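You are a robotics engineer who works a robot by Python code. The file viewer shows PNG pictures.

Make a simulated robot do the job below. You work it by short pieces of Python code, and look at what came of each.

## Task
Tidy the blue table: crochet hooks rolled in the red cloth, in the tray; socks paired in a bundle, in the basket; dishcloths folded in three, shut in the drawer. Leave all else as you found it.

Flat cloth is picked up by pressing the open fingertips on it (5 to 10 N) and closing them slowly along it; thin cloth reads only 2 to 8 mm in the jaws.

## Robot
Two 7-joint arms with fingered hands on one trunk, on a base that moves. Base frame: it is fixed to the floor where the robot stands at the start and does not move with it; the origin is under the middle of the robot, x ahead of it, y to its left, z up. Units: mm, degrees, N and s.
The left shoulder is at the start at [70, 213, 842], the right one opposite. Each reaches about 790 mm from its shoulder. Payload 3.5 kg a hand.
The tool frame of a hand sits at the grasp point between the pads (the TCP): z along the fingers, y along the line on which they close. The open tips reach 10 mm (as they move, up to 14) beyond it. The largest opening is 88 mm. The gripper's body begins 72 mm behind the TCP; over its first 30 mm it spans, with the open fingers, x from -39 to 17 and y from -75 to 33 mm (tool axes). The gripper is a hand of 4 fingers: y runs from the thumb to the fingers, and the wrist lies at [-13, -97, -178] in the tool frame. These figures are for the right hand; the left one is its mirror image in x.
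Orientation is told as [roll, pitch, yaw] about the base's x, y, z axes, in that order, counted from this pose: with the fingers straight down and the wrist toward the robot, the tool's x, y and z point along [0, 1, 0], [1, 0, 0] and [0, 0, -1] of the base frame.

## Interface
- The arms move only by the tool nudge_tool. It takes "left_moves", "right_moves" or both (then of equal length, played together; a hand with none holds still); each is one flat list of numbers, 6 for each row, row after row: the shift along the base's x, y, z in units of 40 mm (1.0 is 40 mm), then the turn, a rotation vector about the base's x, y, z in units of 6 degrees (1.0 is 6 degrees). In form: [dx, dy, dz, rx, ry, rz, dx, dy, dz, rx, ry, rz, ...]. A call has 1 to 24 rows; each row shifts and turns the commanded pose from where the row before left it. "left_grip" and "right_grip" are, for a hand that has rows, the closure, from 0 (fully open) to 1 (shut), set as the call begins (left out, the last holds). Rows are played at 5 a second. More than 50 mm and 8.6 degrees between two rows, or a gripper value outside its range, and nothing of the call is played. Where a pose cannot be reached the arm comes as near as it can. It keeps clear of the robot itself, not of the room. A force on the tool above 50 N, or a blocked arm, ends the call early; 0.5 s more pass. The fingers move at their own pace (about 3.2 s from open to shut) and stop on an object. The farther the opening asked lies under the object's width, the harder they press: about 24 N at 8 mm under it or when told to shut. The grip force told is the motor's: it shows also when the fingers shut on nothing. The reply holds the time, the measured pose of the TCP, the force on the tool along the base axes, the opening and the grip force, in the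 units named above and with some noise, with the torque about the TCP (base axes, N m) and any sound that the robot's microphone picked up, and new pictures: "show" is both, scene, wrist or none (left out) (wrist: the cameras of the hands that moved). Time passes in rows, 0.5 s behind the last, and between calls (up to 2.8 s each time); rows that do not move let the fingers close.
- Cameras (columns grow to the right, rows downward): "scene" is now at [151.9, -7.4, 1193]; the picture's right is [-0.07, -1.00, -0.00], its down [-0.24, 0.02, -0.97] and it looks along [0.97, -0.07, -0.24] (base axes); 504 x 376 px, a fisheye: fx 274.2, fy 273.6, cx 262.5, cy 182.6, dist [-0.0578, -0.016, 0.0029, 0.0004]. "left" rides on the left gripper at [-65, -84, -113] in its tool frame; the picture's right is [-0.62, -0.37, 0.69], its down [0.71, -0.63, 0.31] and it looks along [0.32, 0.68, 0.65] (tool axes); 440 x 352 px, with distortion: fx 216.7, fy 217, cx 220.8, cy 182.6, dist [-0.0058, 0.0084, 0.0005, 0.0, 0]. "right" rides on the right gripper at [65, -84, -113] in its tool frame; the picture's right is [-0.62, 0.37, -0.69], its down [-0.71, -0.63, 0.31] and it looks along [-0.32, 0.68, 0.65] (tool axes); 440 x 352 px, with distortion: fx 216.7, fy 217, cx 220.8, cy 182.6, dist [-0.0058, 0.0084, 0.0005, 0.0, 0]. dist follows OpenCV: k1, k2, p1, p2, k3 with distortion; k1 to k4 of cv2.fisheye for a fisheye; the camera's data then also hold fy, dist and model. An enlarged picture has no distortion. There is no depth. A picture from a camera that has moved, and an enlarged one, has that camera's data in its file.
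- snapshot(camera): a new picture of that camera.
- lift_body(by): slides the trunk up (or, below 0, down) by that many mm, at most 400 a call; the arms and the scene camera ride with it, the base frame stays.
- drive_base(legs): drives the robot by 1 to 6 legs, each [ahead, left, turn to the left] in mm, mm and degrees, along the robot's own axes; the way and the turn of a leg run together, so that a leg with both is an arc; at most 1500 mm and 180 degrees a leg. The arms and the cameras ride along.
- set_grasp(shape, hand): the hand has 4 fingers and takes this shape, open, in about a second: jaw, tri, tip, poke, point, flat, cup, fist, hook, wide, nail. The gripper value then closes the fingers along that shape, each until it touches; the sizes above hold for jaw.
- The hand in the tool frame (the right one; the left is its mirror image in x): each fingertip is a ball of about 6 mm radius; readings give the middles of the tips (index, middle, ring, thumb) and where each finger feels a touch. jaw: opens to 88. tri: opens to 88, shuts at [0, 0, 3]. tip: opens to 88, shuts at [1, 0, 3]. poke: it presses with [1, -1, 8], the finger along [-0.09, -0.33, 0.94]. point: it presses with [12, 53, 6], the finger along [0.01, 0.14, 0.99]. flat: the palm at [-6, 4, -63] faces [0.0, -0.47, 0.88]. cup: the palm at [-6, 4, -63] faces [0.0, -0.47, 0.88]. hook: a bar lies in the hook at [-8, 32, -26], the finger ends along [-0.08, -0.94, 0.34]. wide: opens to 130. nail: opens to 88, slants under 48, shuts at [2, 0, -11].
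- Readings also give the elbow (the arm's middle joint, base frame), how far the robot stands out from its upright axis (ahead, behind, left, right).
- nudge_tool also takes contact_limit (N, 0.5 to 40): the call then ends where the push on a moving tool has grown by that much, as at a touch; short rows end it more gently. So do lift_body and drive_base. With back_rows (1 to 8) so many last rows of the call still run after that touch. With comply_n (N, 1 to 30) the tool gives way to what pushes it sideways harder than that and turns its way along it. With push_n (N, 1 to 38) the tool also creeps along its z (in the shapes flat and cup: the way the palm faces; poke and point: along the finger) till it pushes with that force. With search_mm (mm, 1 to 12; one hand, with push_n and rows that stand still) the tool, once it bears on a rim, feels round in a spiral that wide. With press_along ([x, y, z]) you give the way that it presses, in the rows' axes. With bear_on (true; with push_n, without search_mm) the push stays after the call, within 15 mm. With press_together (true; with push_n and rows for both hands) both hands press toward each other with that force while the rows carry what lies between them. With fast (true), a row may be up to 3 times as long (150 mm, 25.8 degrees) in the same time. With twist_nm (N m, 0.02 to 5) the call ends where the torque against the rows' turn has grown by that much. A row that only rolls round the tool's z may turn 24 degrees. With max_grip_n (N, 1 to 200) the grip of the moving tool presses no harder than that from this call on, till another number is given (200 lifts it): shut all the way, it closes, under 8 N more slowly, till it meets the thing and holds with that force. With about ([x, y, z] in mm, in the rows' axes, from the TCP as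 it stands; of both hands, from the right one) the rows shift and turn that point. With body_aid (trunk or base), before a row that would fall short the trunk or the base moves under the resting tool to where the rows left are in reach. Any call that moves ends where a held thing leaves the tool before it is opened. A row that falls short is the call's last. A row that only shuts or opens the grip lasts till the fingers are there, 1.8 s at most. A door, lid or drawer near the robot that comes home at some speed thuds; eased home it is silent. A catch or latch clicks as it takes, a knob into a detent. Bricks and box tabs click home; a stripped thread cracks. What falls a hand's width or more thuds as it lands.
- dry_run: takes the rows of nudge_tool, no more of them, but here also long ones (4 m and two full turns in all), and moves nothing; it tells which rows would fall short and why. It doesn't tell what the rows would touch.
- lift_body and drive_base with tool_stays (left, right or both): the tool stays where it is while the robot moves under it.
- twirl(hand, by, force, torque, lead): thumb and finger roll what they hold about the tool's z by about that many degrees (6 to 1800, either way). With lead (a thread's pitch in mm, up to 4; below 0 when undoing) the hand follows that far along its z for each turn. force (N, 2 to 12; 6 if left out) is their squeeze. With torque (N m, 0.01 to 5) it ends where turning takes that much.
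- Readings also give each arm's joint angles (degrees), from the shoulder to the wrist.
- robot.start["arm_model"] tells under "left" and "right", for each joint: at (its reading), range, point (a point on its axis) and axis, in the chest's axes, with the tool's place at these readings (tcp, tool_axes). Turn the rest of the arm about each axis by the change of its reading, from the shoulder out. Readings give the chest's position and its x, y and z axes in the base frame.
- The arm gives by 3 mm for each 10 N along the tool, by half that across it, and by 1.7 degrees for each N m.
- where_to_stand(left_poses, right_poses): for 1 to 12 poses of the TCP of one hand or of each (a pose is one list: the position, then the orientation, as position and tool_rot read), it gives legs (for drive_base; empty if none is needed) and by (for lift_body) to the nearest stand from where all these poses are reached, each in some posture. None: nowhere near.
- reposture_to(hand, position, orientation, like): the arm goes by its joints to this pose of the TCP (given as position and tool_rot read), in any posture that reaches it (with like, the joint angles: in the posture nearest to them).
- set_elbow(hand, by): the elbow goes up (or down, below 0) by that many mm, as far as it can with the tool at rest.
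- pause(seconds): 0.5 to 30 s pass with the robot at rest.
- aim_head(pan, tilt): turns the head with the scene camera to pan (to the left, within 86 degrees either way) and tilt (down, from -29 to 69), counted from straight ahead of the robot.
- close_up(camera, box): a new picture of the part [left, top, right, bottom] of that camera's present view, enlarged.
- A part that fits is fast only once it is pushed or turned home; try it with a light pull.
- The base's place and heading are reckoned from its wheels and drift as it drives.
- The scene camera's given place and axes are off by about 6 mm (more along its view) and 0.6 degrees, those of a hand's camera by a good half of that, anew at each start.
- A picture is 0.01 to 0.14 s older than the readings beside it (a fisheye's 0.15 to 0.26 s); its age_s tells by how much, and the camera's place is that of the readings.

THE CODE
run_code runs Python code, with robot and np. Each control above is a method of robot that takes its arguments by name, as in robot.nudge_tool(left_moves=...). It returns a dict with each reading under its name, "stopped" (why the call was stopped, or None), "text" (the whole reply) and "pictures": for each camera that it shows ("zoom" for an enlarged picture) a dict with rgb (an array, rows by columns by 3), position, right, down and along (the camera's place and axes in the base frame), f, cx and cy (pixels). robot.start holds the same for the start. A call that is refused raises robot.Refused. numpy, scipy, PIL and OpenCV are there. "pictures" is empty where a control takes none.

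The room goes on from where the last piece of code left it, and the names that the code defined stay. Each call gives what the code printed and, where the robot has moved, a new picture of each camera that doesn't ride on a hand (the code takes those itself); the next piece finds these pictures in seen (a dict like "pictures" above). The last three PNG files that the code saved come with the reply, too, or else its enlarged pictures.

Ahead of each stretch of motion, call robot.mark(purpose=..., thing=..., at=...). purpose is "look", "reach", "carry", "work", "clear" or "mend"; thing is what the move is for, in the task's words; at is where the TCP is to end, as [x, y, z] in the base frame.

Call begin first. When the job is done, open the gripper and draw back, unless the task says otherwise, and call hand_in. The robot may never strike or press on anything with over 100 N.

Request:
begin()

```text
The code runs in /workdir/runs/start0.
time_s: 0.0
left_position: [501.6, 254.9, 893.1]
left_tool_rot: [0.4, 0.1, -0.5]
left_force: [0.0, 0.0, 0.0]
left_moment: [0.0, 0.0, 0.0]
left_finger_gap: 87.6
left_gripper_force: 0.1
left_shape: jaw
left_fingertips: [[-4.7, 48.9, 1.4], [9.6, 49.8, 2.6], [23.0, 50.9, 0.5], [-0.4, -50.7, 1.0]]
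left_joint angles: [165.4, -18.8, -40.0, 101.0, -48.8, -29.1, 12.6]
left_elbow: [163.0, 136.1, 1113.3]
right_position: [523.9, -204.3, 902.6]
right_tool_rot: [-0.1, -0.2, 0.0]
right_force: [0.0, 0.0, 0.0]
right_moment: [0.0, 0.0, 0.0]
right_finger_gap: 87.6
right_gripper_force: 0.0
right_shape: jaw
right_fingertips: [[4.6, 48.5, 1.8], [-8.4, 50.0, 2.8], [-23.4, 49.5, 0.4], [-0.5, -50.0, 0.5]]
right_joint angles: [153.9, 31.3, 55.6, 91.4, 69.6, -21.9, -32.9]
right_elbow: [201.1, -346.0, 1072.9]
trunk travel left (down, up): [-405.0, 435.0]
robot x, y, heading: [0.2, 1.4, -0.0]
stands out: [590.0, 260.0, 320.0, 420.0]
chest position: [2.2, -0.1, 842.1]
chest axes: [[1.0, 0.0, -0.0026], [0.0, 1.0, 0.0004], [0.0026, -0.0004, 1.0]]
head pan, tilt: [-4.0, 14.0]
at 0 s; pictures: scene
```

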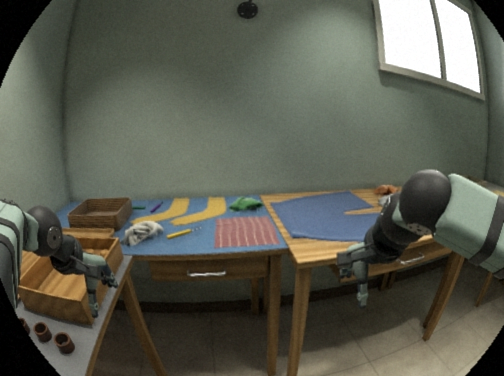

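```python
from PIL import Image
import json
print(robot.start.keys())
print(robot.start['arm_model'])
p=robot.start['pictures']['scene']
print({k:v for k,v in p.items() if k!='rgb'})
def save(p,name,s=1):
    im=Image.fromarray(np.asarray(p['rgb']).astype(np.uint8))
    if s!=1: im=im.resize((int(im.width*s),int(im.height*s)),Image.LANCZOS)
    im.save(name)
r=robot.close_up(camera='scene',box=[40,170,190,280]); z1=r['pictures']['zoom']; save(z1,'a.png')
print({k:v for k,v in z1.items() if k!='rgb'}, z1['rgb'].shape)
r=robot.close_up(camera='scene',box=[150,180,300,290]); z2=r['pictures']['zoom']; save(z2,'b.png')
r=robot.close_up(camera='scene',box=[0,200,200,376]); z3=r['pictures']['zoom']; save(z3,'c.png')
```

```text
dict_keys(['stopped', 'text', 'time_s', 'left_position', 'left_tool_rot', 'left_force', 'left_moment', 'left_finger_gap', 'left_gripper_force', 'left_shape', 'left_fingertips', 'left_joint angles', 'left_elbow', 'right_position', 'right_tool_rot', 'right_force', 'right_moment', 'right_finger_gap', 'right_gripper_force', 'right_shape', 'right_fingertips', 'right_joint angles', 'right_elbow', 'trunk travel left (down, up)', 'robot x, y, heading', 'stands out', 'chest position', 'chest axes', 'head pan, tilt', 'pictures', 'arm_model'])
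{'left': {'at': [165.45, -18.76, -39.96, 101.0, -48.76, -29.12, 12.64], 'range': [[-66.0, 170.0], [-23.0, 147.0], [-147.0, 147.0], [2.0, 144.0], [-84.0, 84.0], [-115.0, 115.0], [-172.0, 172.0]], 'point': [[67.8, 145.8, 0.3], [67.8, 213.2, 0.2], [88.6, 184.8, 81.5], [160.2, 136.0, 271.2], [334.0, 276.1, 260.5], [399.5, 268.0, 230.9], [432.8, 268.0, 187.2]], 'axis': [[0.0, -1.0, 0.0004], [-0.9686, 0.0001, 0.2487], [-0.2355, 0.3213, -0.9172], [-0.5607, 0.726, 0.3982], [0.3826, -0.1994, 0.9022], [-0.1826, -0.9735, -0.1377], [-0.6051, 0.0009, 0.7961]], 'slides': [False, False, False, False, False, False, False], 'tcp': [497.0, 255.5, 53.5], 'tool_axes': [[0.0086, 0.9999, 0.0055], [1.0, -0.0087, 0.0041], [0.0042, 0.0054, -1.0]]}, 'right': {'at': [153.87, 31.32, 55.56, 91.36, 69.62, -21.89, -32.92], 'range': [[-66.0, 170.0], [-23.0, 147.0], [-147.0, 147.0], [2.0, 144.0], [-84.0, 84.0], [-115.0, 115.0], [-172.0, 172.0]], 'point': [[67.8, -145.0, 0.4], [67.8, -212.5, 0.4], [100.9, -258.5, 68.4], [198.3, -345.4, 231.1], [361.9, -201.2, 279.8], [420.7, -215.9, 240.4], [454.2, -215.9, 196.8]], 'axis': [[0.0, -1.0, 0.0004], [0.899, -0.0002, -0.438], [0.3742, -0.5195, 0.7682], [-0.6127, 0.4833, 0.6253], [-0.3906, 0.5026, -0.7712], [-0.4306, -0.8402, -0.3295], [0.6094, -0.0014, -0.7929]], 'slides': [False, False, False, False, False, False, False], 'tcp': [519.3, -203.6, 63.5], 'tool_axes': [[-0.0003, 1.0, -0.002], [1.0, 0.0004, 0.0095], [0.0095, -0.002, -1.0]]}}
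{'position': array([ 151.9,   -7.4, 1193. ]), 'right': array([-7.010e-02, -9.975e-01, -2.000e-04]), 'down': array([-0.2442,  0.0174, -0.9696]), 'along': array([ 0.9672, -0.0679, -0.2448]), 'f': 274.2, 'cx': 262.5, 'cy': 182.6, 'fy': 273.6, 'dist': array([-0.0578, -0.016 ,  0.0029,  0.0004]), 'model': 'fisheye', 'age_s': 0.195}
{'position': array([ 151.9,   -7.4, 1193. ]), 'right': array([-7.010e-02, -9.975e-01, -2.000e-04]), 'down': array([-0.2442,  0.0174, -0.9696]), 'along': array([ 0.9672, -0.0679, -0.2448]), 'f': 507.2, 'cx': 641.9, 'cy': 127.5, 'age_s': 0.195} (504, 504, 3)
at 0 s; pictures: a.png, b.png, c.png
```

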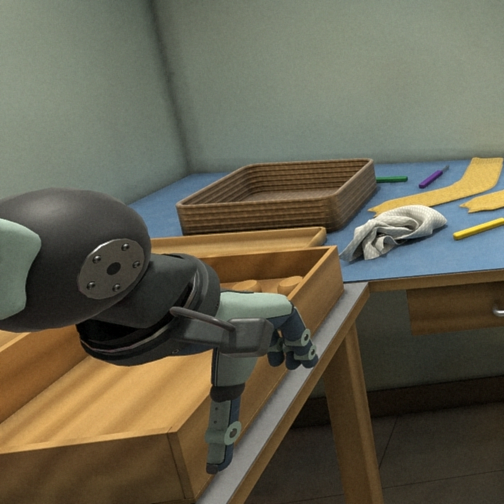

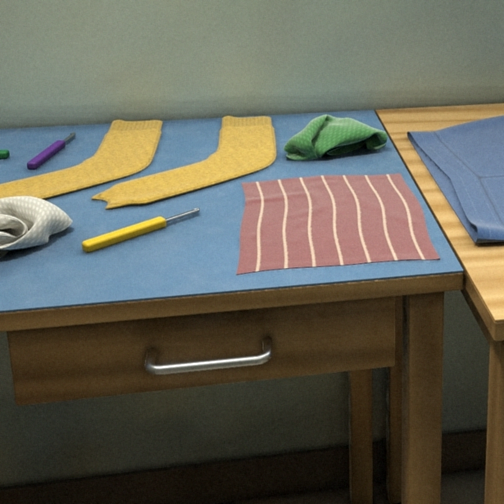

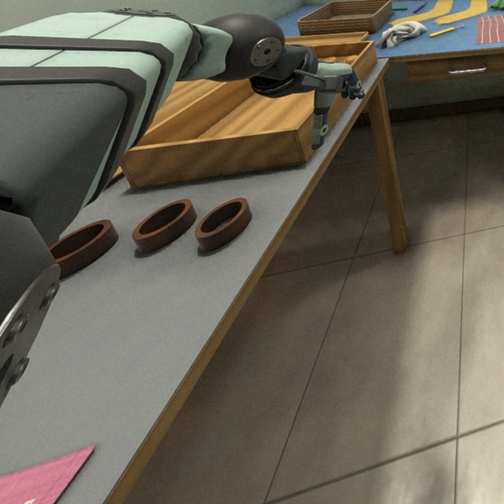

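```python
import cv2
def ray(p,u,v):
    f=p['f']; fy=p.get('fy',f)
    x=(u-p['cx'])/f; y=(v-p['cy'])/fy
    if p.get('model')=='fisheye':
        K=np.array([[f,0,p['cx']],[0,fy,p['cy']],[0,0,1.]])
        td=np.hypot(x,y); th=td
        k=p['dist']
        for _ in range(20):
            g=th*(1+k[0]*th**2+k[1]*th**4+k[2]*th**6+k[3]*th**8)-td
            dg=1+3*k[0]*th**2+5*k[1]*th**4+7*k[2]*th**6+9*k[3]*th**8
            th-=g/dg
        s=np.sin(th)/max(td,1e-9)
        d=np.array([x*s,y*s,np.cos(th)])
    elif 'dist' in p and p['dist'] is not None:
        K=np.array([[f,0,p['cx']],[0,fy,p['cy']],[0,0,1.]])
        q=cv2.undistortPoints(np.array([[[u,v]]],float),K,np.array(p['dist'],float))[0,0]
        d=np.array([q[0],q[1],1.])
    else: d=np.array([x,y,1.])
    D=d[0]*np.array(p['right'])+d[1]*np.array(p['down'])+d[2]*np.array(p['along'])
    return np.array(p['position'],float),D/np.linalg.norm(D)
def onz(p,u,v,z):
    o,d=ray(p,u,v); return o+d*(z-o[2])/d[2]
def proj(p,P):
    P=np.atleast_2d(np.array(P,float))-np.array(p['position'])
    X=P@np.array(p['right']);Y=P@np.array(p['down']);Z=P@np.array(p['along'])
    f=p['f']; fy=p.get('fy',f)
    if p.get('model')=='fisheye':
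        r=np.hypot(X,Y); th=np.arctan2(r,Z); k=p['dist']
        td=th*(1+k[0]*th**2+k[1]*th**4+k[2]*th**6+k[3]*th**8)
        x=X/np.maximum(r,1e-9)*td; y=Y/np.maximum(r,1e-9)*td
    else:
        x=X/Z;y=Y/Z
        if 'dist' in p and p['dist'] is not None:
            k1,k2,p1,p2,k3=p['dist']; r2=x*x+y*y
            c=1+k1*r2+k2*r2*r2+k3*r2**3
            x,y=x*c+2*p1*x*y+p2*(r2+2*x*x), y*c+p1*(r2+2*y*y)+2*p2*x*y
    return np.stack([x*f+p['cx'],y*fy+p['cy']],1)
def tri(obs):
    A=np.zeros((3,3));b=np.zeros(3)
    for p,u,v in obs:
        o,d=ray(p,u,v); M=np.eye(3)-np.outer(d,d); A+=M;b+=M@o
    P=np.linalg.solve(A,b)
    return P,[np.round(proj(p,P)[0]-[u,v],1) for p,u,v in obs]
np.set_printoptions(precision=1,suppress=True)
p0=robot.start['pictures']['scene']
print('floor leg grey',onz(z3,400,252,0), 'blue leg', onz(p0,272,374,0))
for z in (700,750,800):
    print(z,[onz(z2,*q,z) for q in [(463,272),(0,312),(375,110),(0,128)]])
    print(z,[onz(z3,*q,z) for q in [(388,60),(105,503)]])
r=robot.close_up(camera='scene',box=[55,185,145,255]); z4=r['pictures']['zoom']; save(z4,'a.png')
r=robot.close_up(camera='scene',box=[120,185,210,255]); z5=r['pictures']['zoom']; save(z5,'b.png')
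r=robot.close_up(camera='scene',box=[250,150,504,376]); z6=r['pictures']['zoom']; save(z6,'c.png')
```

```text
floor leg grey [814.9 394.2   0. ] blue leg [ 960.5 -111.5    0. ]
700 [array([1069.8, -170.8,  700. ]), array([1013.5,  372.3,  700. ]), array([1777.2, -102. ,  700. ]), array([1708.3,  633.7,  700. ])]
700 [array([986.8, 423.1, 700. ]), array([271.7, 348.6, 700. ])]
750 [array([ 976.7, -154.2,  750. ]), array([926.1, 333.8, 750. ]), array([1612.4,  -92.4,  750. ]), array([1550.4,  568.7,  750. ])]
750 [array([902.1, 379.5, 750. ]), array([259.6, 312.5, 750. ])]
800 [array([ 883.6, -137.6,  800. ]), array([838.7, 295.3, 800. ]), array([1447.6,  -82.8,  800. ]), array([1392.6,  503.7,  800. ])]
800 [array([817.4, 335.8, 800. ]), array([247.4, 276.4, 800. ])]
at 0 s; pictures: a.png, b.png, c.png
```

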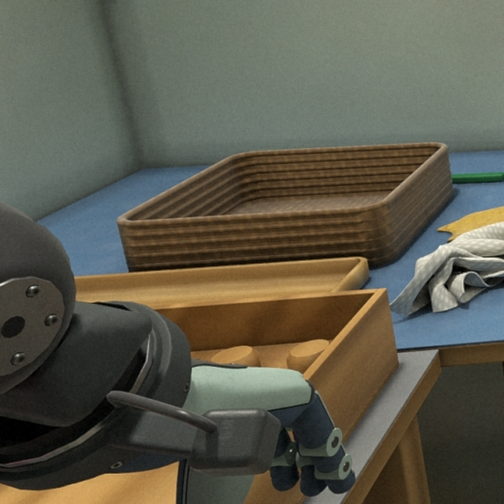

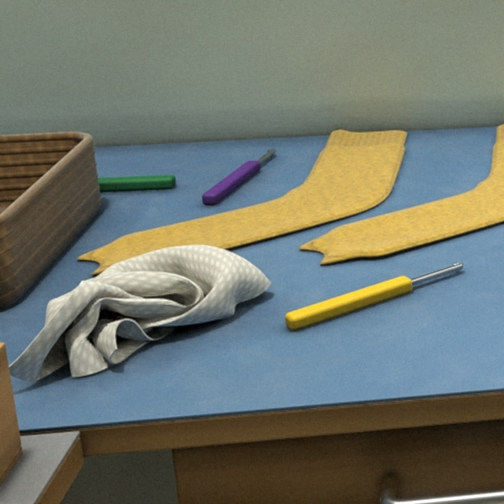

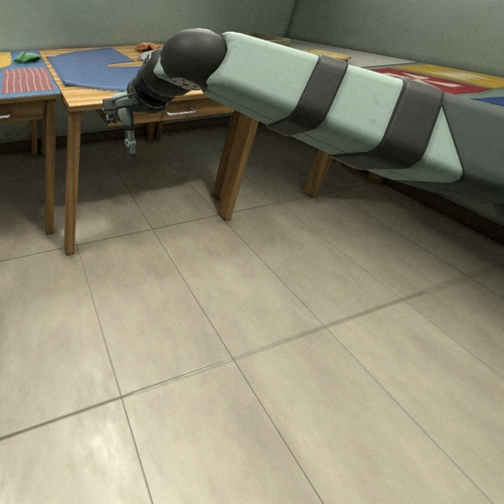

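```python
robot.mark(purpose="look",thing="blue table",at=[502,255,1193])
r=robot.lift_body(by=300)
r=robot.aim_head(pan=12,tilt=40)
print(r['text'])
p1=r['pictures']['scene']; save(p1,'a.png',2)
```

```text
time_s: 5.5
left_position: [502.1, 254.8, 1192.8]
left_tool_rot: [0.4, 0.1, -0.5]
left_force: [0.1, 0.0, 0.1]
left_moment: [0.01, 0.01, 0.01]
left_finger_gap: 87.6
left_gripper_force: 0.0
left_shape: jaw
left_fingertips: [[-4.7, 48.9, 1.4], [9.6, 49.8, 2.6], [23.0, 50.9, 0.5], [-0.4, -50.7, 1.0]]
left_joint angles: [165.4, -18.9, -40.1, 101.1, -48.9, -29.1, 12.6]
left_elbow: [163.0, 134.9, 1412.8]
right_position: [524.5, -204.2, 1202.4]
right_tool_rot: [0.0, -0.2, 0.0]
right_force: [0.2, 0.1, 0.1]
right_moment: [0.0, 0.03, 0.0]
right_finger_gap: 87.6
right_gripper_force: 0.2
right_shape: jaw
right_fingertips: [[4.6, 48.5, 1.8], [-8.4, 50.0, 2.8], [-23.4, 49.5, 0.4], [-0.5, -50.0, 0.5]]
right_joint angles: [153.8, 31.4, 55.7, 91.4, 69.8, -21.8, -32.9]
right_elbow: [201.0, -345.8, 1373.3]
trunk travel left (down, up): [-705.0, 135.0]
robot x, y, heading: [0.2, 1.4, -0.0]
stands out: [590.0, 260.0, 320.0, 420.0]
chest position: [3.0, -0.4, 1142.5]
chest axes: [[1.0, 0.0, -0.0027], [0.0, 1.0, 0.0004], [0.0027, -0.0004, 1.0]]
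head pan, tilt: [12.0, 39.9]
at 6 s; pictures: scene, a.png
```

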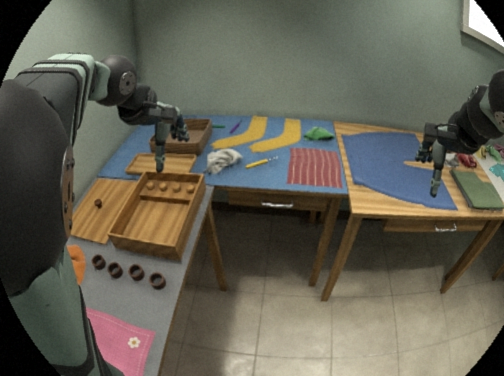

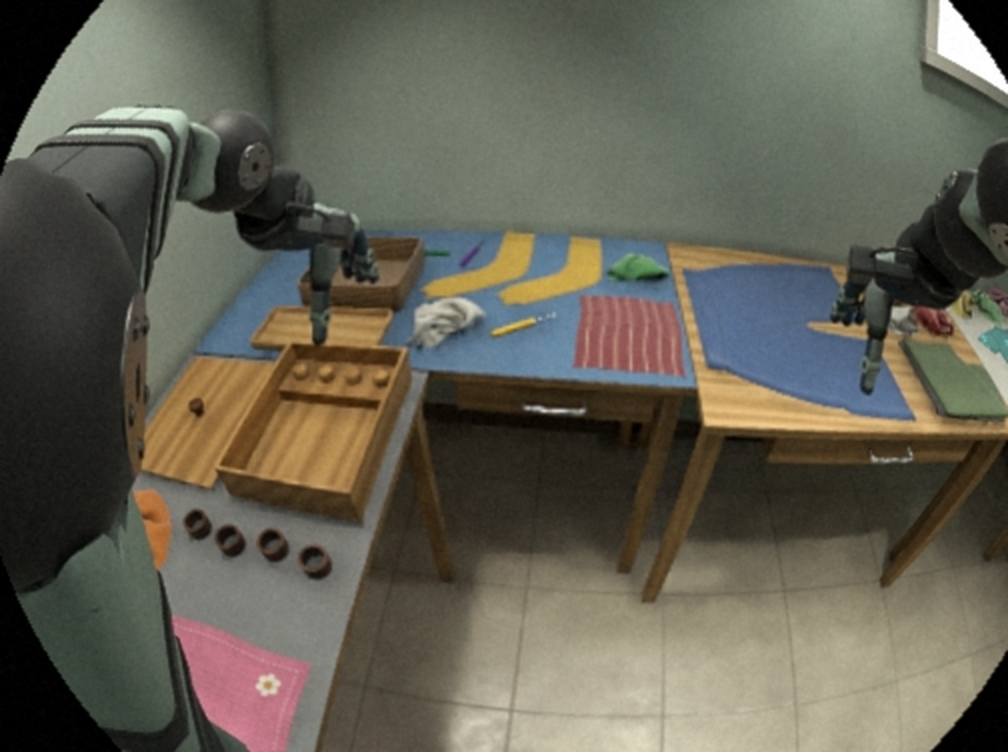

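```python
r=robot.close_up(camera='scene',box=[220,105,360,225]); y1=r['pictures']['zoom']; save(y1,'a.png',2)
r=robot.close_up(camera='scene',box=[110,100,250,210]); y2=r['pictures']['zoom']; save(y2,'b.png',2)
print(y1['rgb'].shape,y2['rgb'].shape)
save(z2,'c.png',2)
```

```text
(504, 504, 3) (504, 504, 3)
at 6 s; pictures: a.png, b.png, c.png
```

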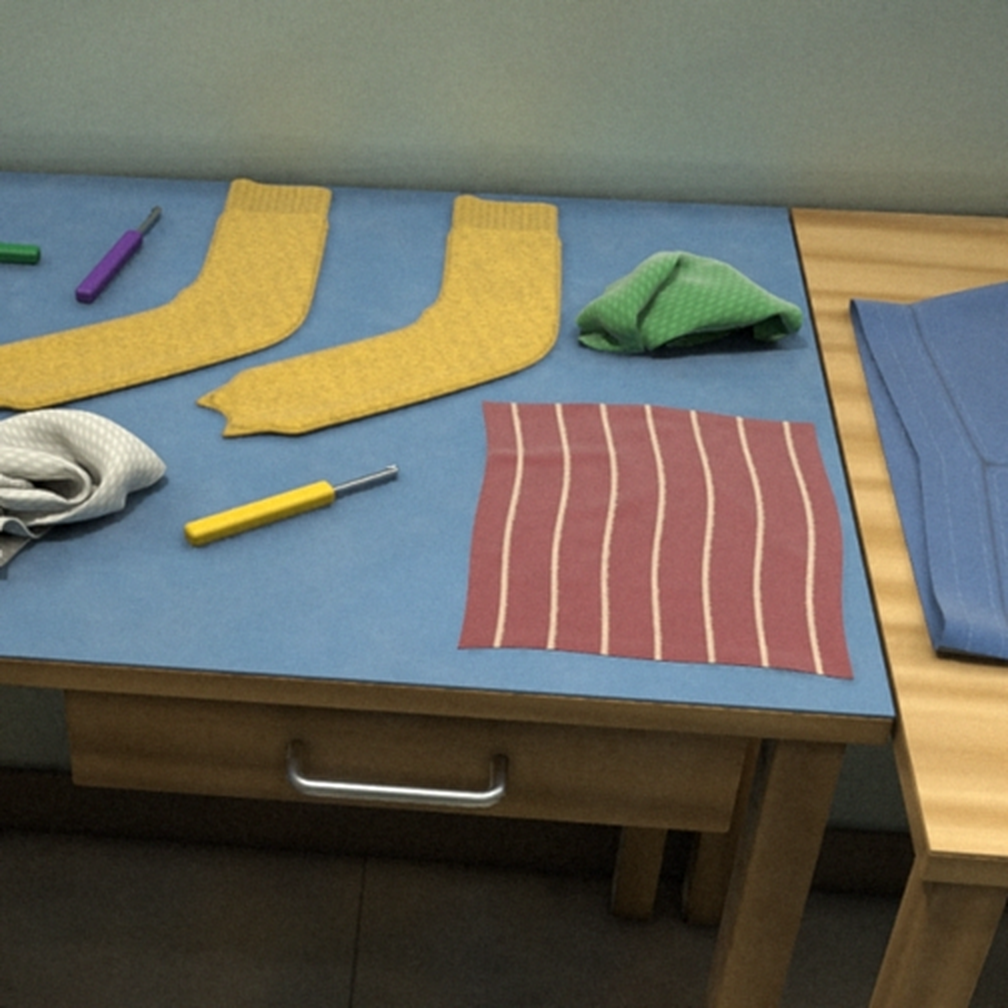

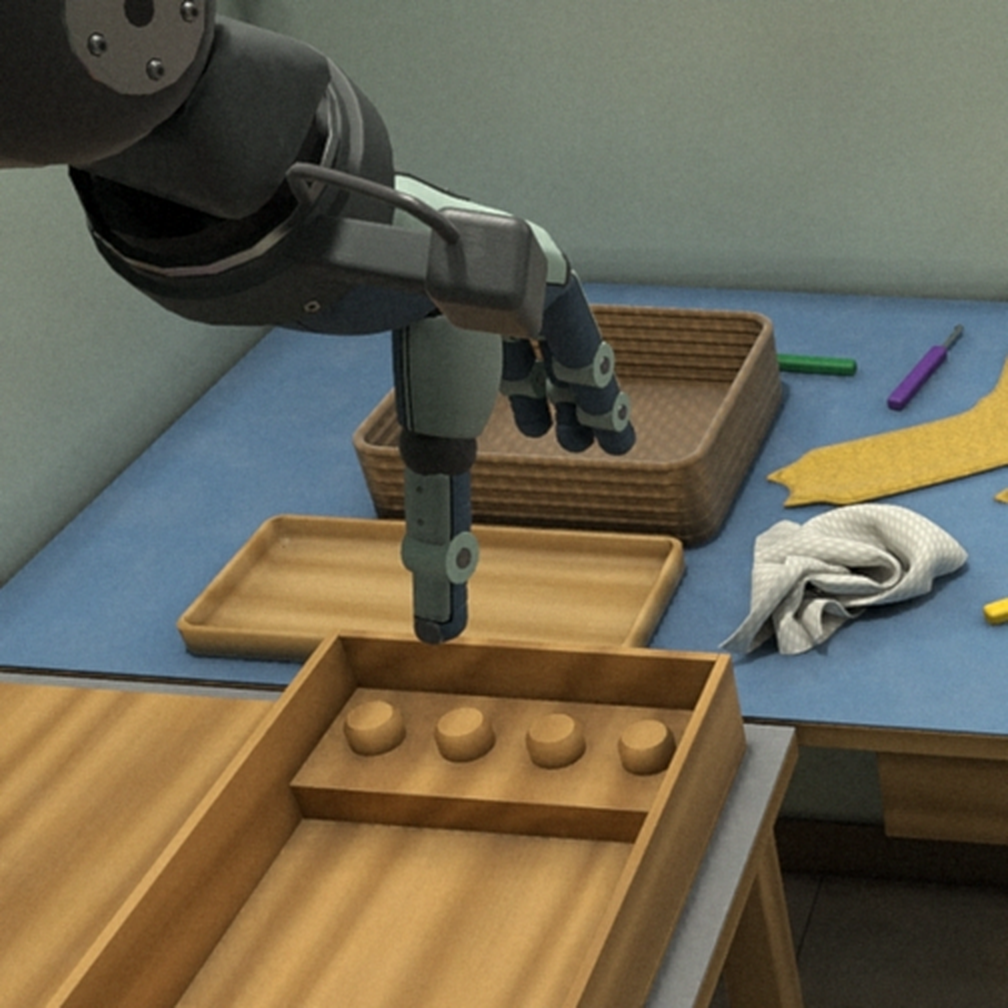

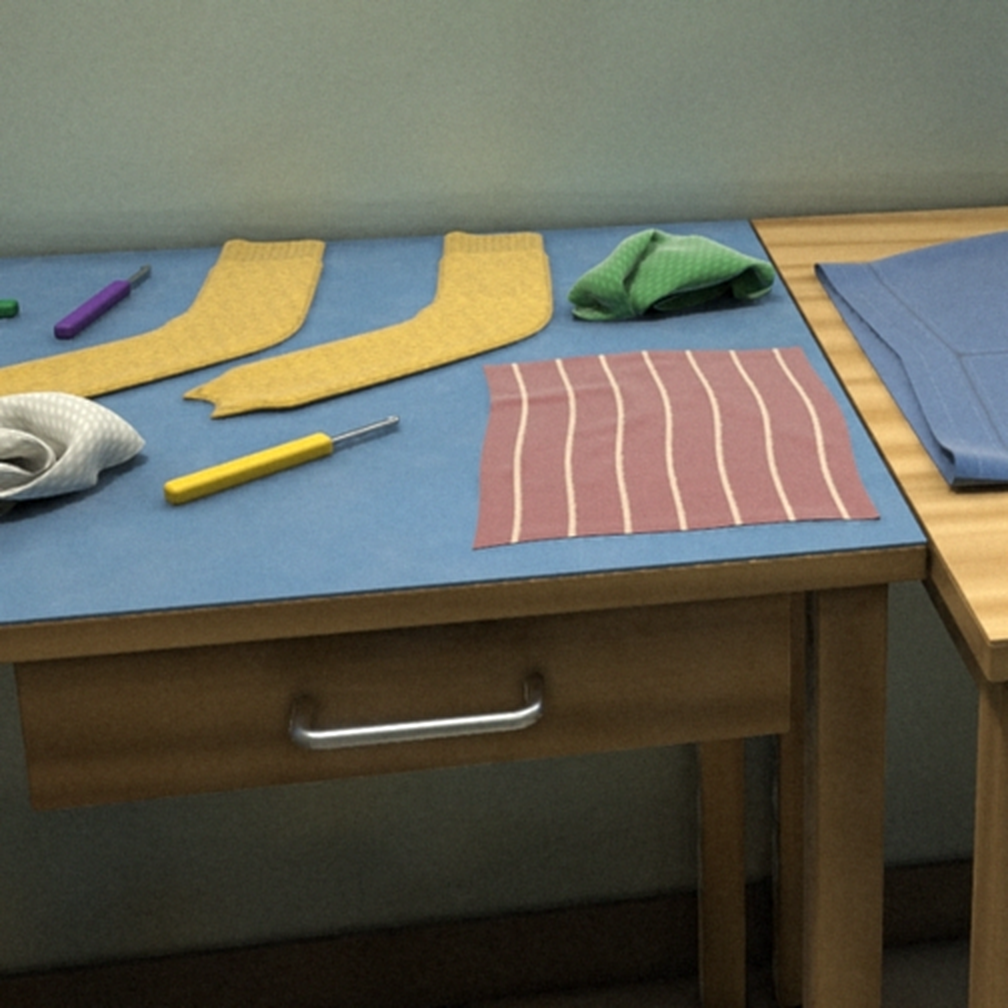

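```python
pairs={'redFL':((459,648),(472,548)),'redFR':((853,678),(879,517)),'redBL':((483,402),(485,366)),'redBR':((813,423),(803,348)),
'tabFR':((893,715),(926,543)),'tabBR':((789,208),(749,219)),'handL':((298,783),(301,738)),'handR':((497,797),(535,714)),
'drBL':((73,785),(32,809)),'drBR':((729,832),(790,733)),'toe':((196,402),(183,397))}
for k,(a,b) in pairs.items():
    print(k,*tri([(y1,a[0]/2,a[1]/2),(z2,b[0]/2,b[1]/2)]))
```

```text
redFL [921.4  92.1 786.2] [array([0.3, 0.1]), array([-0.3,  0.1])]
redFR [ 941.5 -122.2  785.8] [array([-0. ,  0.1]), array([ 0., -0.])]
redBL [1179.   111.7  783.3] [array([1., 0.]), array([-0.9,  0.2])]
redBR [1201.  -103.5  781.7] [array([1.1, 0.2]), array([-1. ,  0.1])]
tabFR [ 922.1 -144.3  779.9] [array([0.2, 0.1]), array([-0.2,  0. ])]
tabBR [1501.8  -84.6  784.4] [array([0.4, 0.1]), array([-0.3,  0. ])]
handL [869.9 173.1 713.9] [array([0.2, 0. ]), array([-0.2,  0.1])]
handR [883.2  60.3 713.1] [array([0.7, 0. ]), array([-0.8,  0.2])]
drBL [885.4 313.8 668.9] [array([ 1.4, -0.3]), array([-1.8,  0.7])]
drBR [934.8 -74.1 661.2] [array([-0. ,  0.1]), array([ 0., -0.])]
toe [1140.1  298.8  783. ] [array([ 1. , -0.1]), array([-1.1,  0.3])]
at 6 s; pictures: none, as the robot has not moved
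```

```python
ZT=783.
def topview(x0,x1,y0,y1,z=None,s=1.5,name='a.png',cam='scene',tile=84,grid=50,R=None,O=None,pics=None):
    # image: up=+x, left=+y ; optional frame (R,O)
    z=ZT if z is None else z
    W=int((y1-y0)*s);H=int((x1-x0)*s)
    yy,xx=np.meshgrid(y1-(np.arange(W)+.5)/s,x1-(np.arange(H)+.5)/s)
    P=np.stack([xx.ravel(),yy.ravel(),np.full(xx.size,z)],1)
    if R is not None: P=P@R.T+O
    out=np.zeros((H*W,3),np.uint8)
    if pics is None:
        pf=robot.snapshot(camera=cam)['pictures'][cam]
        hh,ww=pf['rgb'].shape[:2]
        uv=proj(pf,P); ok=(uv[:,0]>=0)&(uv[:,0]<ww)&(uv[:,1]>=0)&(uv[:,1]<hh)
        pics=[pf]
        if tile:
            lo=uv[ok].min(0);hi=uv[ok].max(0)
            nx=int(np.ceil((hi[0]-lo[0])/(tile*.85)));ny=int(np.ceil((hi[1]-lo[1])/(tile*.85)))
            for i in range(nx):
                for j in range(ny):
                    c=lo+(hi-lo)*np.array([(i+.5)/nx,(j+.5)/ny])
                    if not (np.abs(uv[ok]-c).max(1)<tile*.45).any(): continue
                    b=[max(0,c[0]-tile/2),max(0,c[1]-tile/2),min(ww,c[0]+tile/2),min(hh,c[1]+tile/2)]
                    try: pics.append(robot.close_up(camera=cam,box=[int(t) for t in b])['pictures']['zoom'])
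                    except Exception as e: print(e)
    best=np.full(H*W,-1e9)
    for n,p in enumerate(pics):
        uv=proj(p,P); hh,ww=p['rgb'].shape[:2]
        m=np.minimum(np.minimum(uv[:,0],ww-1-uv[:,0]),np.minimum(uv[:,1],hh-1-uv[:,1]))
        front=((P-np.array(p['position']))@np.array(p['along']))>0
        sc=np.where((m>=0)&front,m if n else -1,-1e10)
        im=cv2.remap(np.ascontiguousarray(p['rgb']).astype(np.uint8),uv[:,0].reshape(H,W).astype(np.float32),uv[:,1].reshape(H,W).astype(np.float32),cv2.INTER_CUBIC).reshape(-1,3)
        k=sc>best; out[k]=im[k]; best[k]=sc[k]
    raw=out.reshape(H,W,3).copy(); out=raw.copy()
    if grid:
        ov=out.copy()
        for x in range(int(np.ceil(x0/grid))*grid,int(x1)+1,grid):
            r_=int((x1-x)*s); cv2.line(ov,(0,r_),(W,r_),(255,255,255),1)
        for y in range(int(np.ceil(y0/grid))*grid,int(y1)+1,grid):
            c_=int((y1-y)*s); cv2.line(ov,(c_,0),(c_,H),(255,255,255),1)
        out=cv2.addWeighted(ov,.3,out,.7,0)
        st=grid if grid*s>=40 else grid*2
        for x in range(int(np.ceil(x0/st))*st,int(x1)+1,st):
            cv2.putText(out,str(x),(2,int((x1-x)*s)-2),0,.42,(255,255,0),1,cv2.LINE_AA)
        for y in range(int(np.ceil(y0/st))*st,int(y1)+1,st):
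            cv2.putText(out,str(y),(int((y1-y)*s)+2,H-4),0,.42,(0,255,255),1,cv2.LINE_AA)
    Image.fromarray(out).save(name)
    global last_pics,last_raw,last_map
    last_pics=pics; last_raw=raw; last_map=(x1,y1,s)
    return out
a=np.radians(5.9); RT=np.array([[np.cos(a),-np.sin(a),0],[np.sin(a),np.cos(a),0],[0,0,1]]); OT=np.array([922,-144.,0])
_=topview(-400,650,-200,1200,s=.9,R=RT,O=OT,tile=110)
```

```text
at 6 s; pictures: a.png
```

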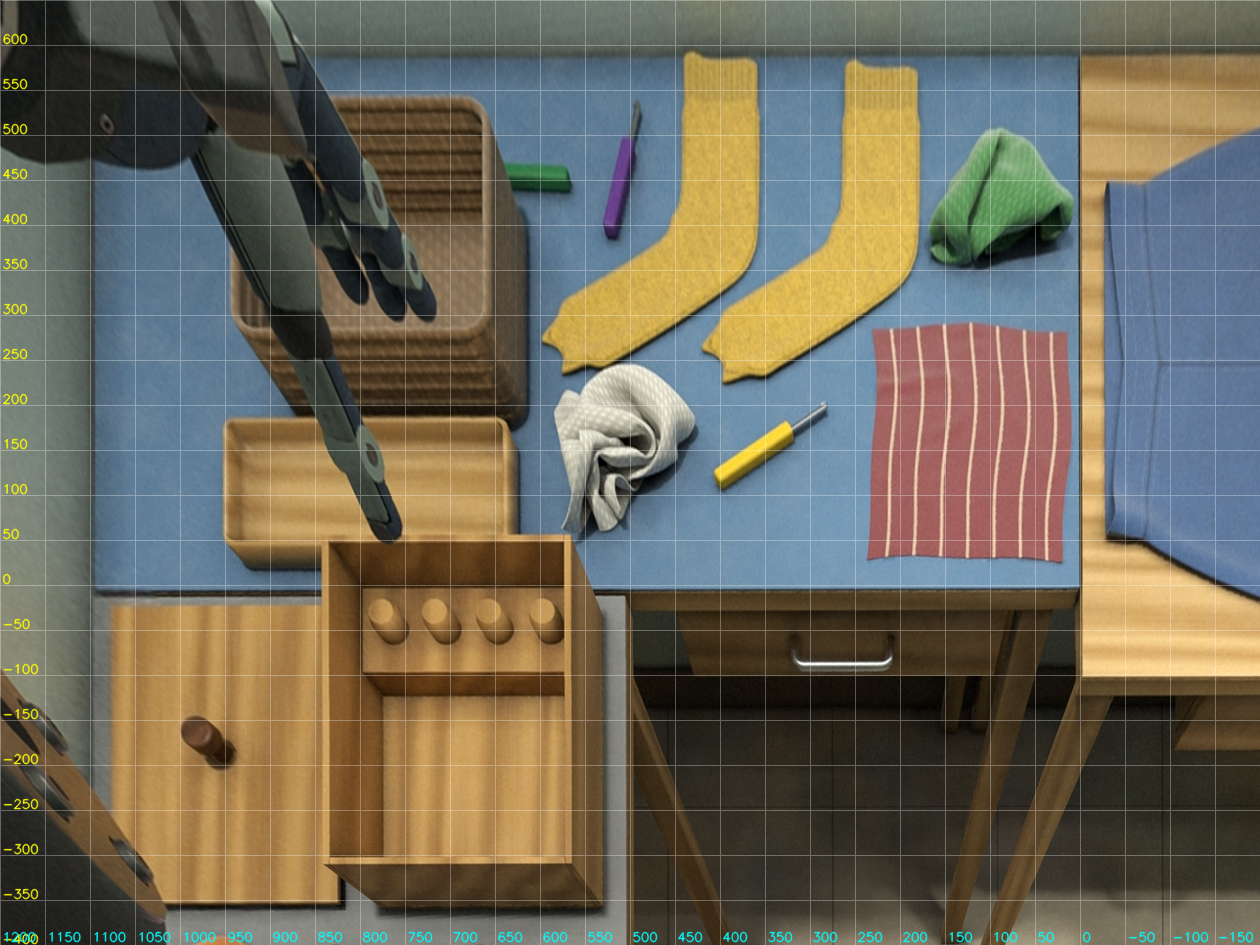

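```python
robot.mark(purpose="look",thing="floor before the blue table",at=[502,255,1193])
r=robot.aim_head(pan=0,tilt=66)
p2=r['pictures']['scene']; save(p2,'a.png',2)
print(p2['position'])
_=topview(-200,1100,-600,700,z=0,s=.7,name='b.png',tile=0,grid=100)
```

```text
[ 115.4   -0.5 1414.9]
at 7 s; pictures: scene, a.png, b.png
```

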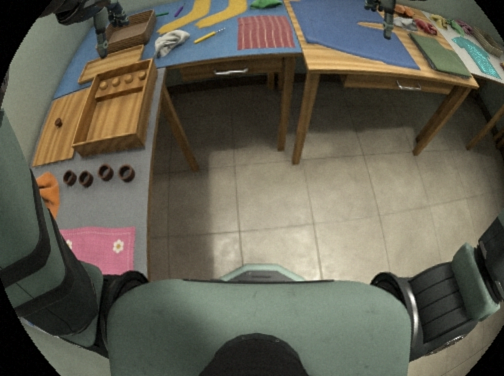

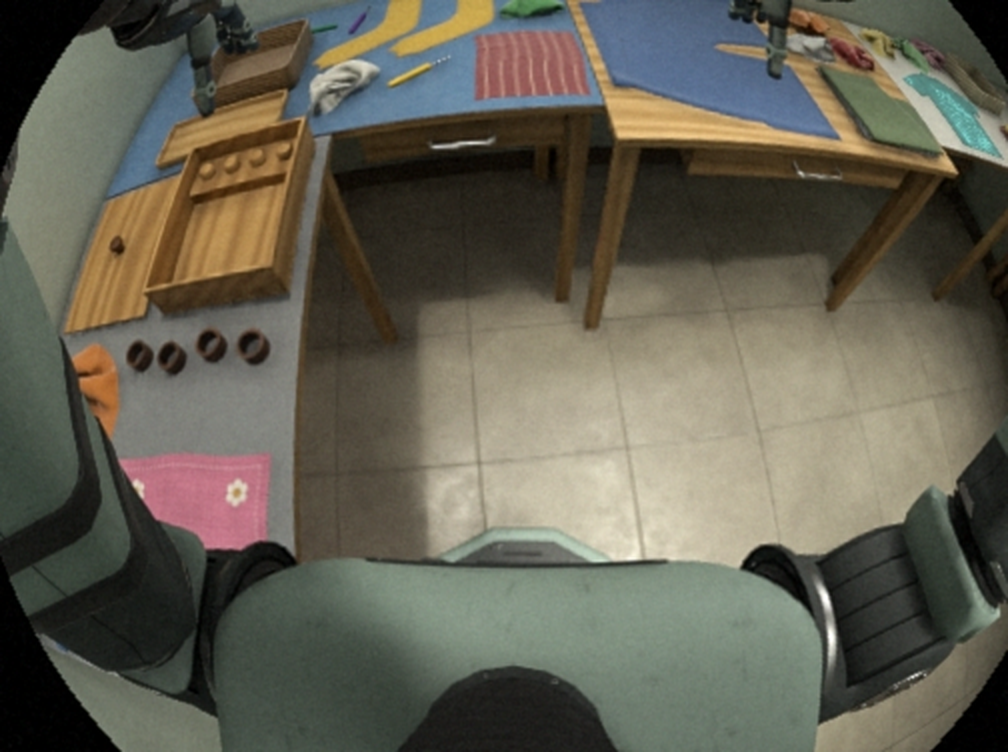

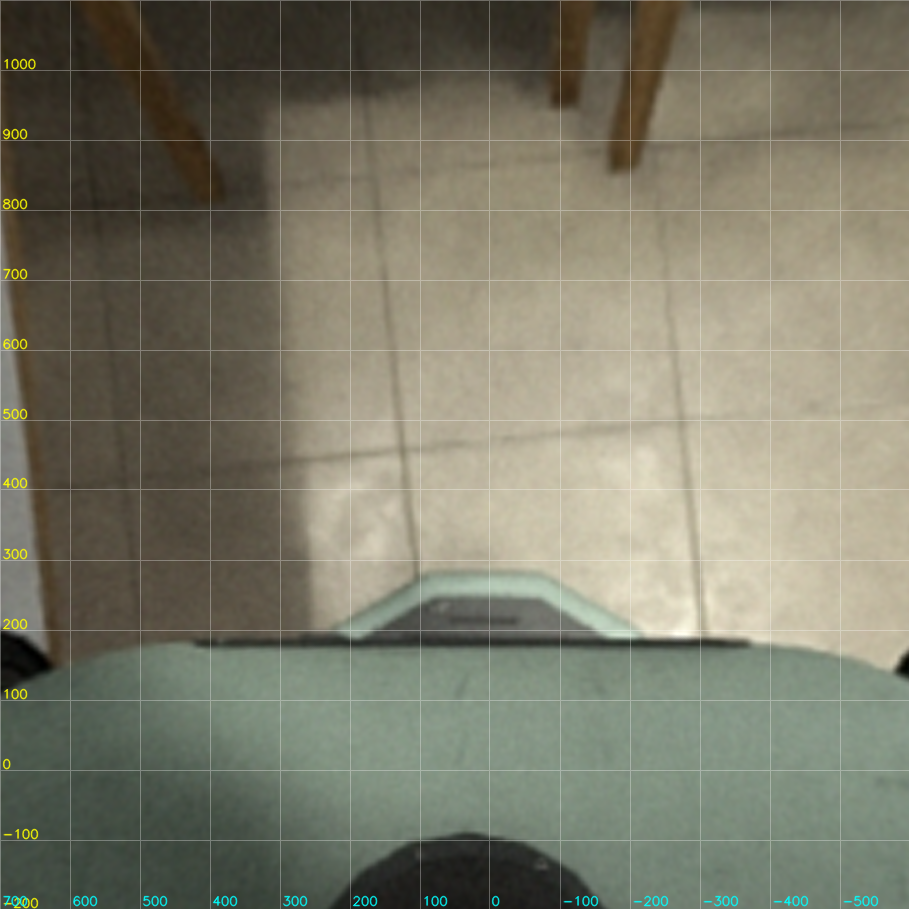

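```python
import datetime
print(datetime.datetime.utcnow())
robot.mark(purpose="reach",thing="blue table",at=[1140,380,1193])
r=robot.drive_base(legs=[[60,3,5.9],[610,2,0]],contact_limit=20)
print(r['stopped'],r['robot x, y, heading'],r['stands out'])
r=robot.aim_head(pan=10,tilt=55)
print(r['text'])
S=r
p3=r['pictures']['scene']; save(p3,'a.png',2)
_=topview(-150,650,-100,1100,s=1.0,R=RT,O=OT,tile=110,name='b.png')
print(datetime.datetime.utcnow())
```

```text
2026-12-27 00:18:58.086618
None [662.1, 69.5, 6.1] [590.0, 260.0, 320.0, 420.0]
time_s: 22.8
left_position: [1136.7, 380.0, 1192.8]
left_tool_rot: [0.4, 0.1, 5.8]
left_force: [0.0, -0.3, -0.1]
left_moment: [0.04, -0.01, 0.03]
left_finger_gap: 87.6
left_gripper_force: 0.1
left_shape: jaw
left_fingertips: [[-4.7, 48.9, 1.4], [9.6, 49.8, 2.6], [23.0, 50.9, 0.5], [-0.4, -50.7, 1.0]]
left_joint angles: [169.3, -14.5, -32.2, 102.1, -39.1, -31.5, 8.6]
left_elbow: [795.1, 240.9, 1422.0]
right_position: [1208.9, -73.8, 1202.7]
right_tool_rot: [-0.1, -0.2, 6.3]
right_force: [-0.3, -0.6, -0.1]
right_moment: [0.07, -0.04, 0.04]
right_finger_gap: 87.6
right_gripper_force: 0.0
right_shape: jaw
right_fingertips: [[4.6, 48.5, 1.8], [-8.4, 50.0, 2.8], [-23.4, 49.5, 0.4], [-0.5, -50.0, 0.5]]
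right_joint angles: [153.8, 31.3, 55.7, 91.2, 69.8, -22.0, -33.0]
right_elbow: [902.9, -250.1, 1372.1]
trunk travel left (down, up): [-705.0, 135.0]
robot x, y, heading: [662.0, 69.5, 6.1]
stands out: [590.0, 260.0, 320.0, 420.0]
chest position: [668.2, 71.8, 1141.5]
chest axes: [[0.994, 0.1091, -0.0026], [-0.1091, 0.994, 0.0004], [0.0026, -0.0001, 1.0]]
head pan, tilt: [9.9, 55.1]
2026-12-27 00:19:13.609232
at 23 s; pictures: scene, a.png, b.png
```

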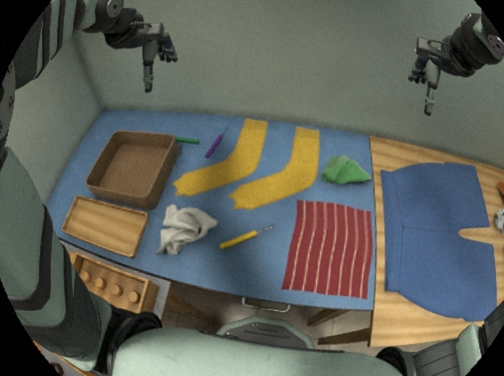

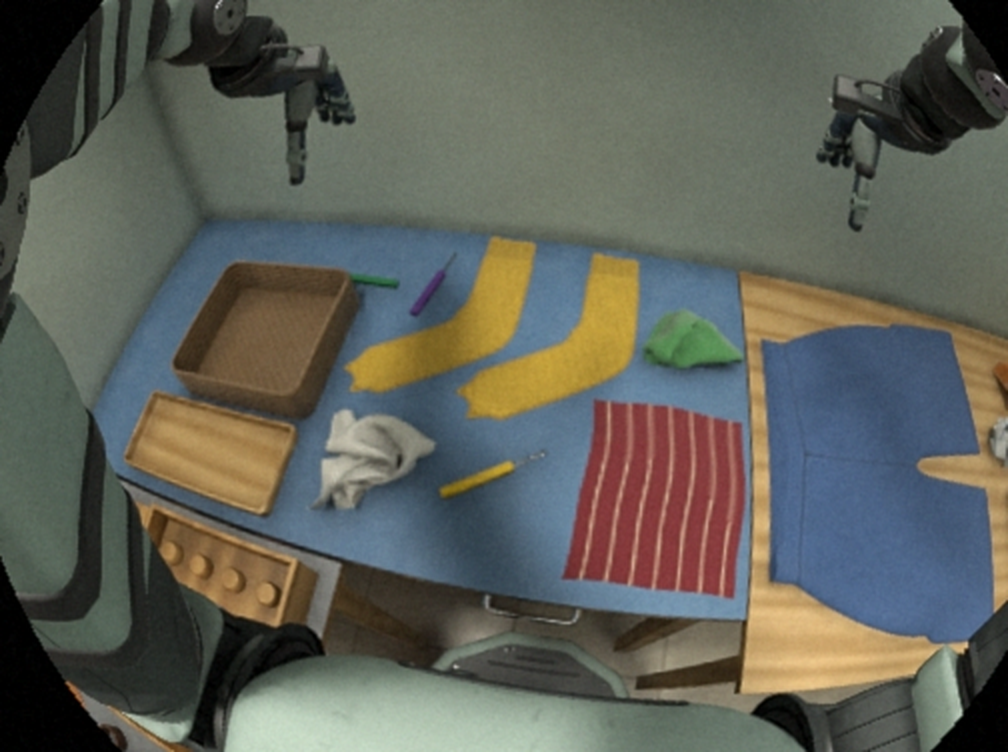

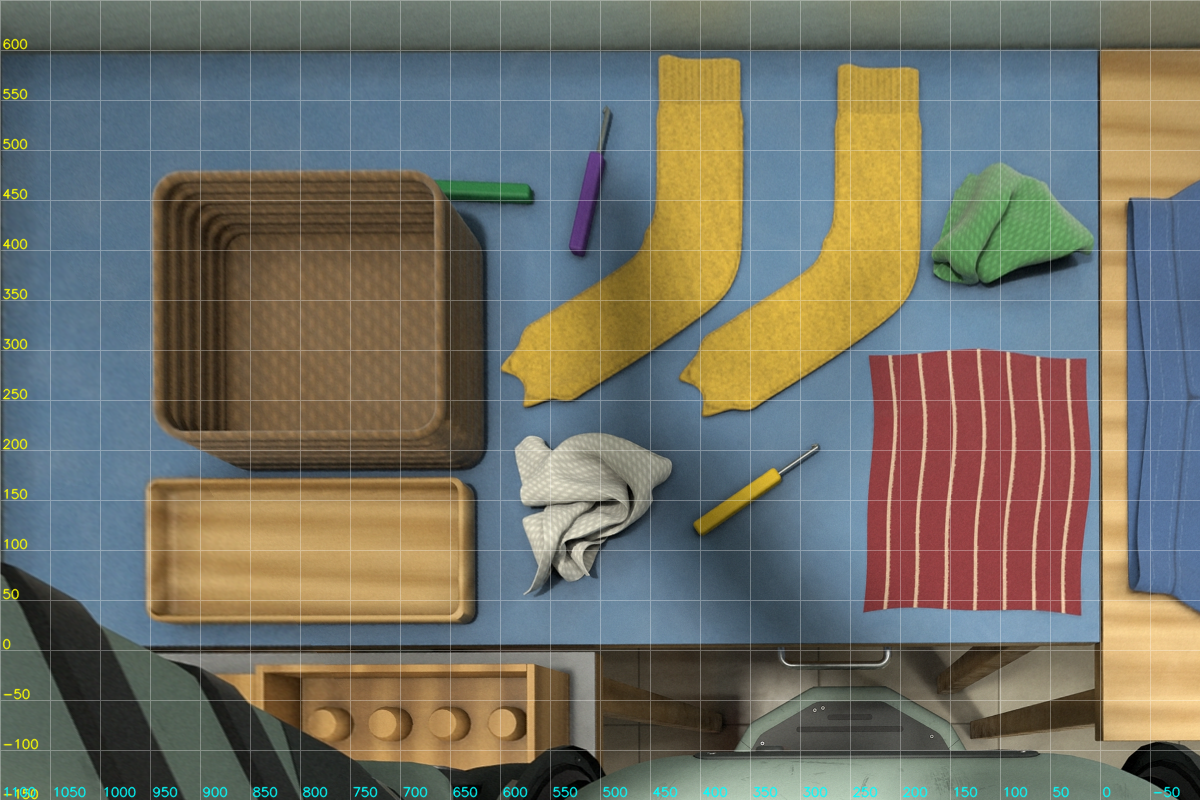

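```python
pl=robot.snapshot(camera='left')['pictures']['left']; pr=robot.snapshot(camera='right')['pictures']['right']
print({k:v for k,v in pl.items() if k!='rgb'})
Image.fromarray(np.hstack([pl['rgb'],pr['rgb']]).astype(np.uint8)).resize((1496,598),Image.LANCZOS).save('a.png')
_=topview(330,620,430,900,s=2.5,R=RT,O=OT,tile=90,name='b.png',cam='left')
_=topview(330,620,430,900,s=2.5,R=RT,O=OT,tile=70,name='c.png')
```

```text
{'position': array([1059.7,  305.4, 1304.4]), 'right': array([-0.3, -0.6, -0.7]), 'down': array([-0.7,  0.6, -0.3]), 'along': array([ 0.6,  0.4, -0.7]), 'f': 216.7, 'cx': 220.8, 'cy': 182.6, 'fy': 217.0, 'dist': array([-0.,  0.,  0.,  0.,  0.]), 'model': 'radial', 'age_s': 0.072}
at 23 s; pictures: a.png, b.png, c.png
```

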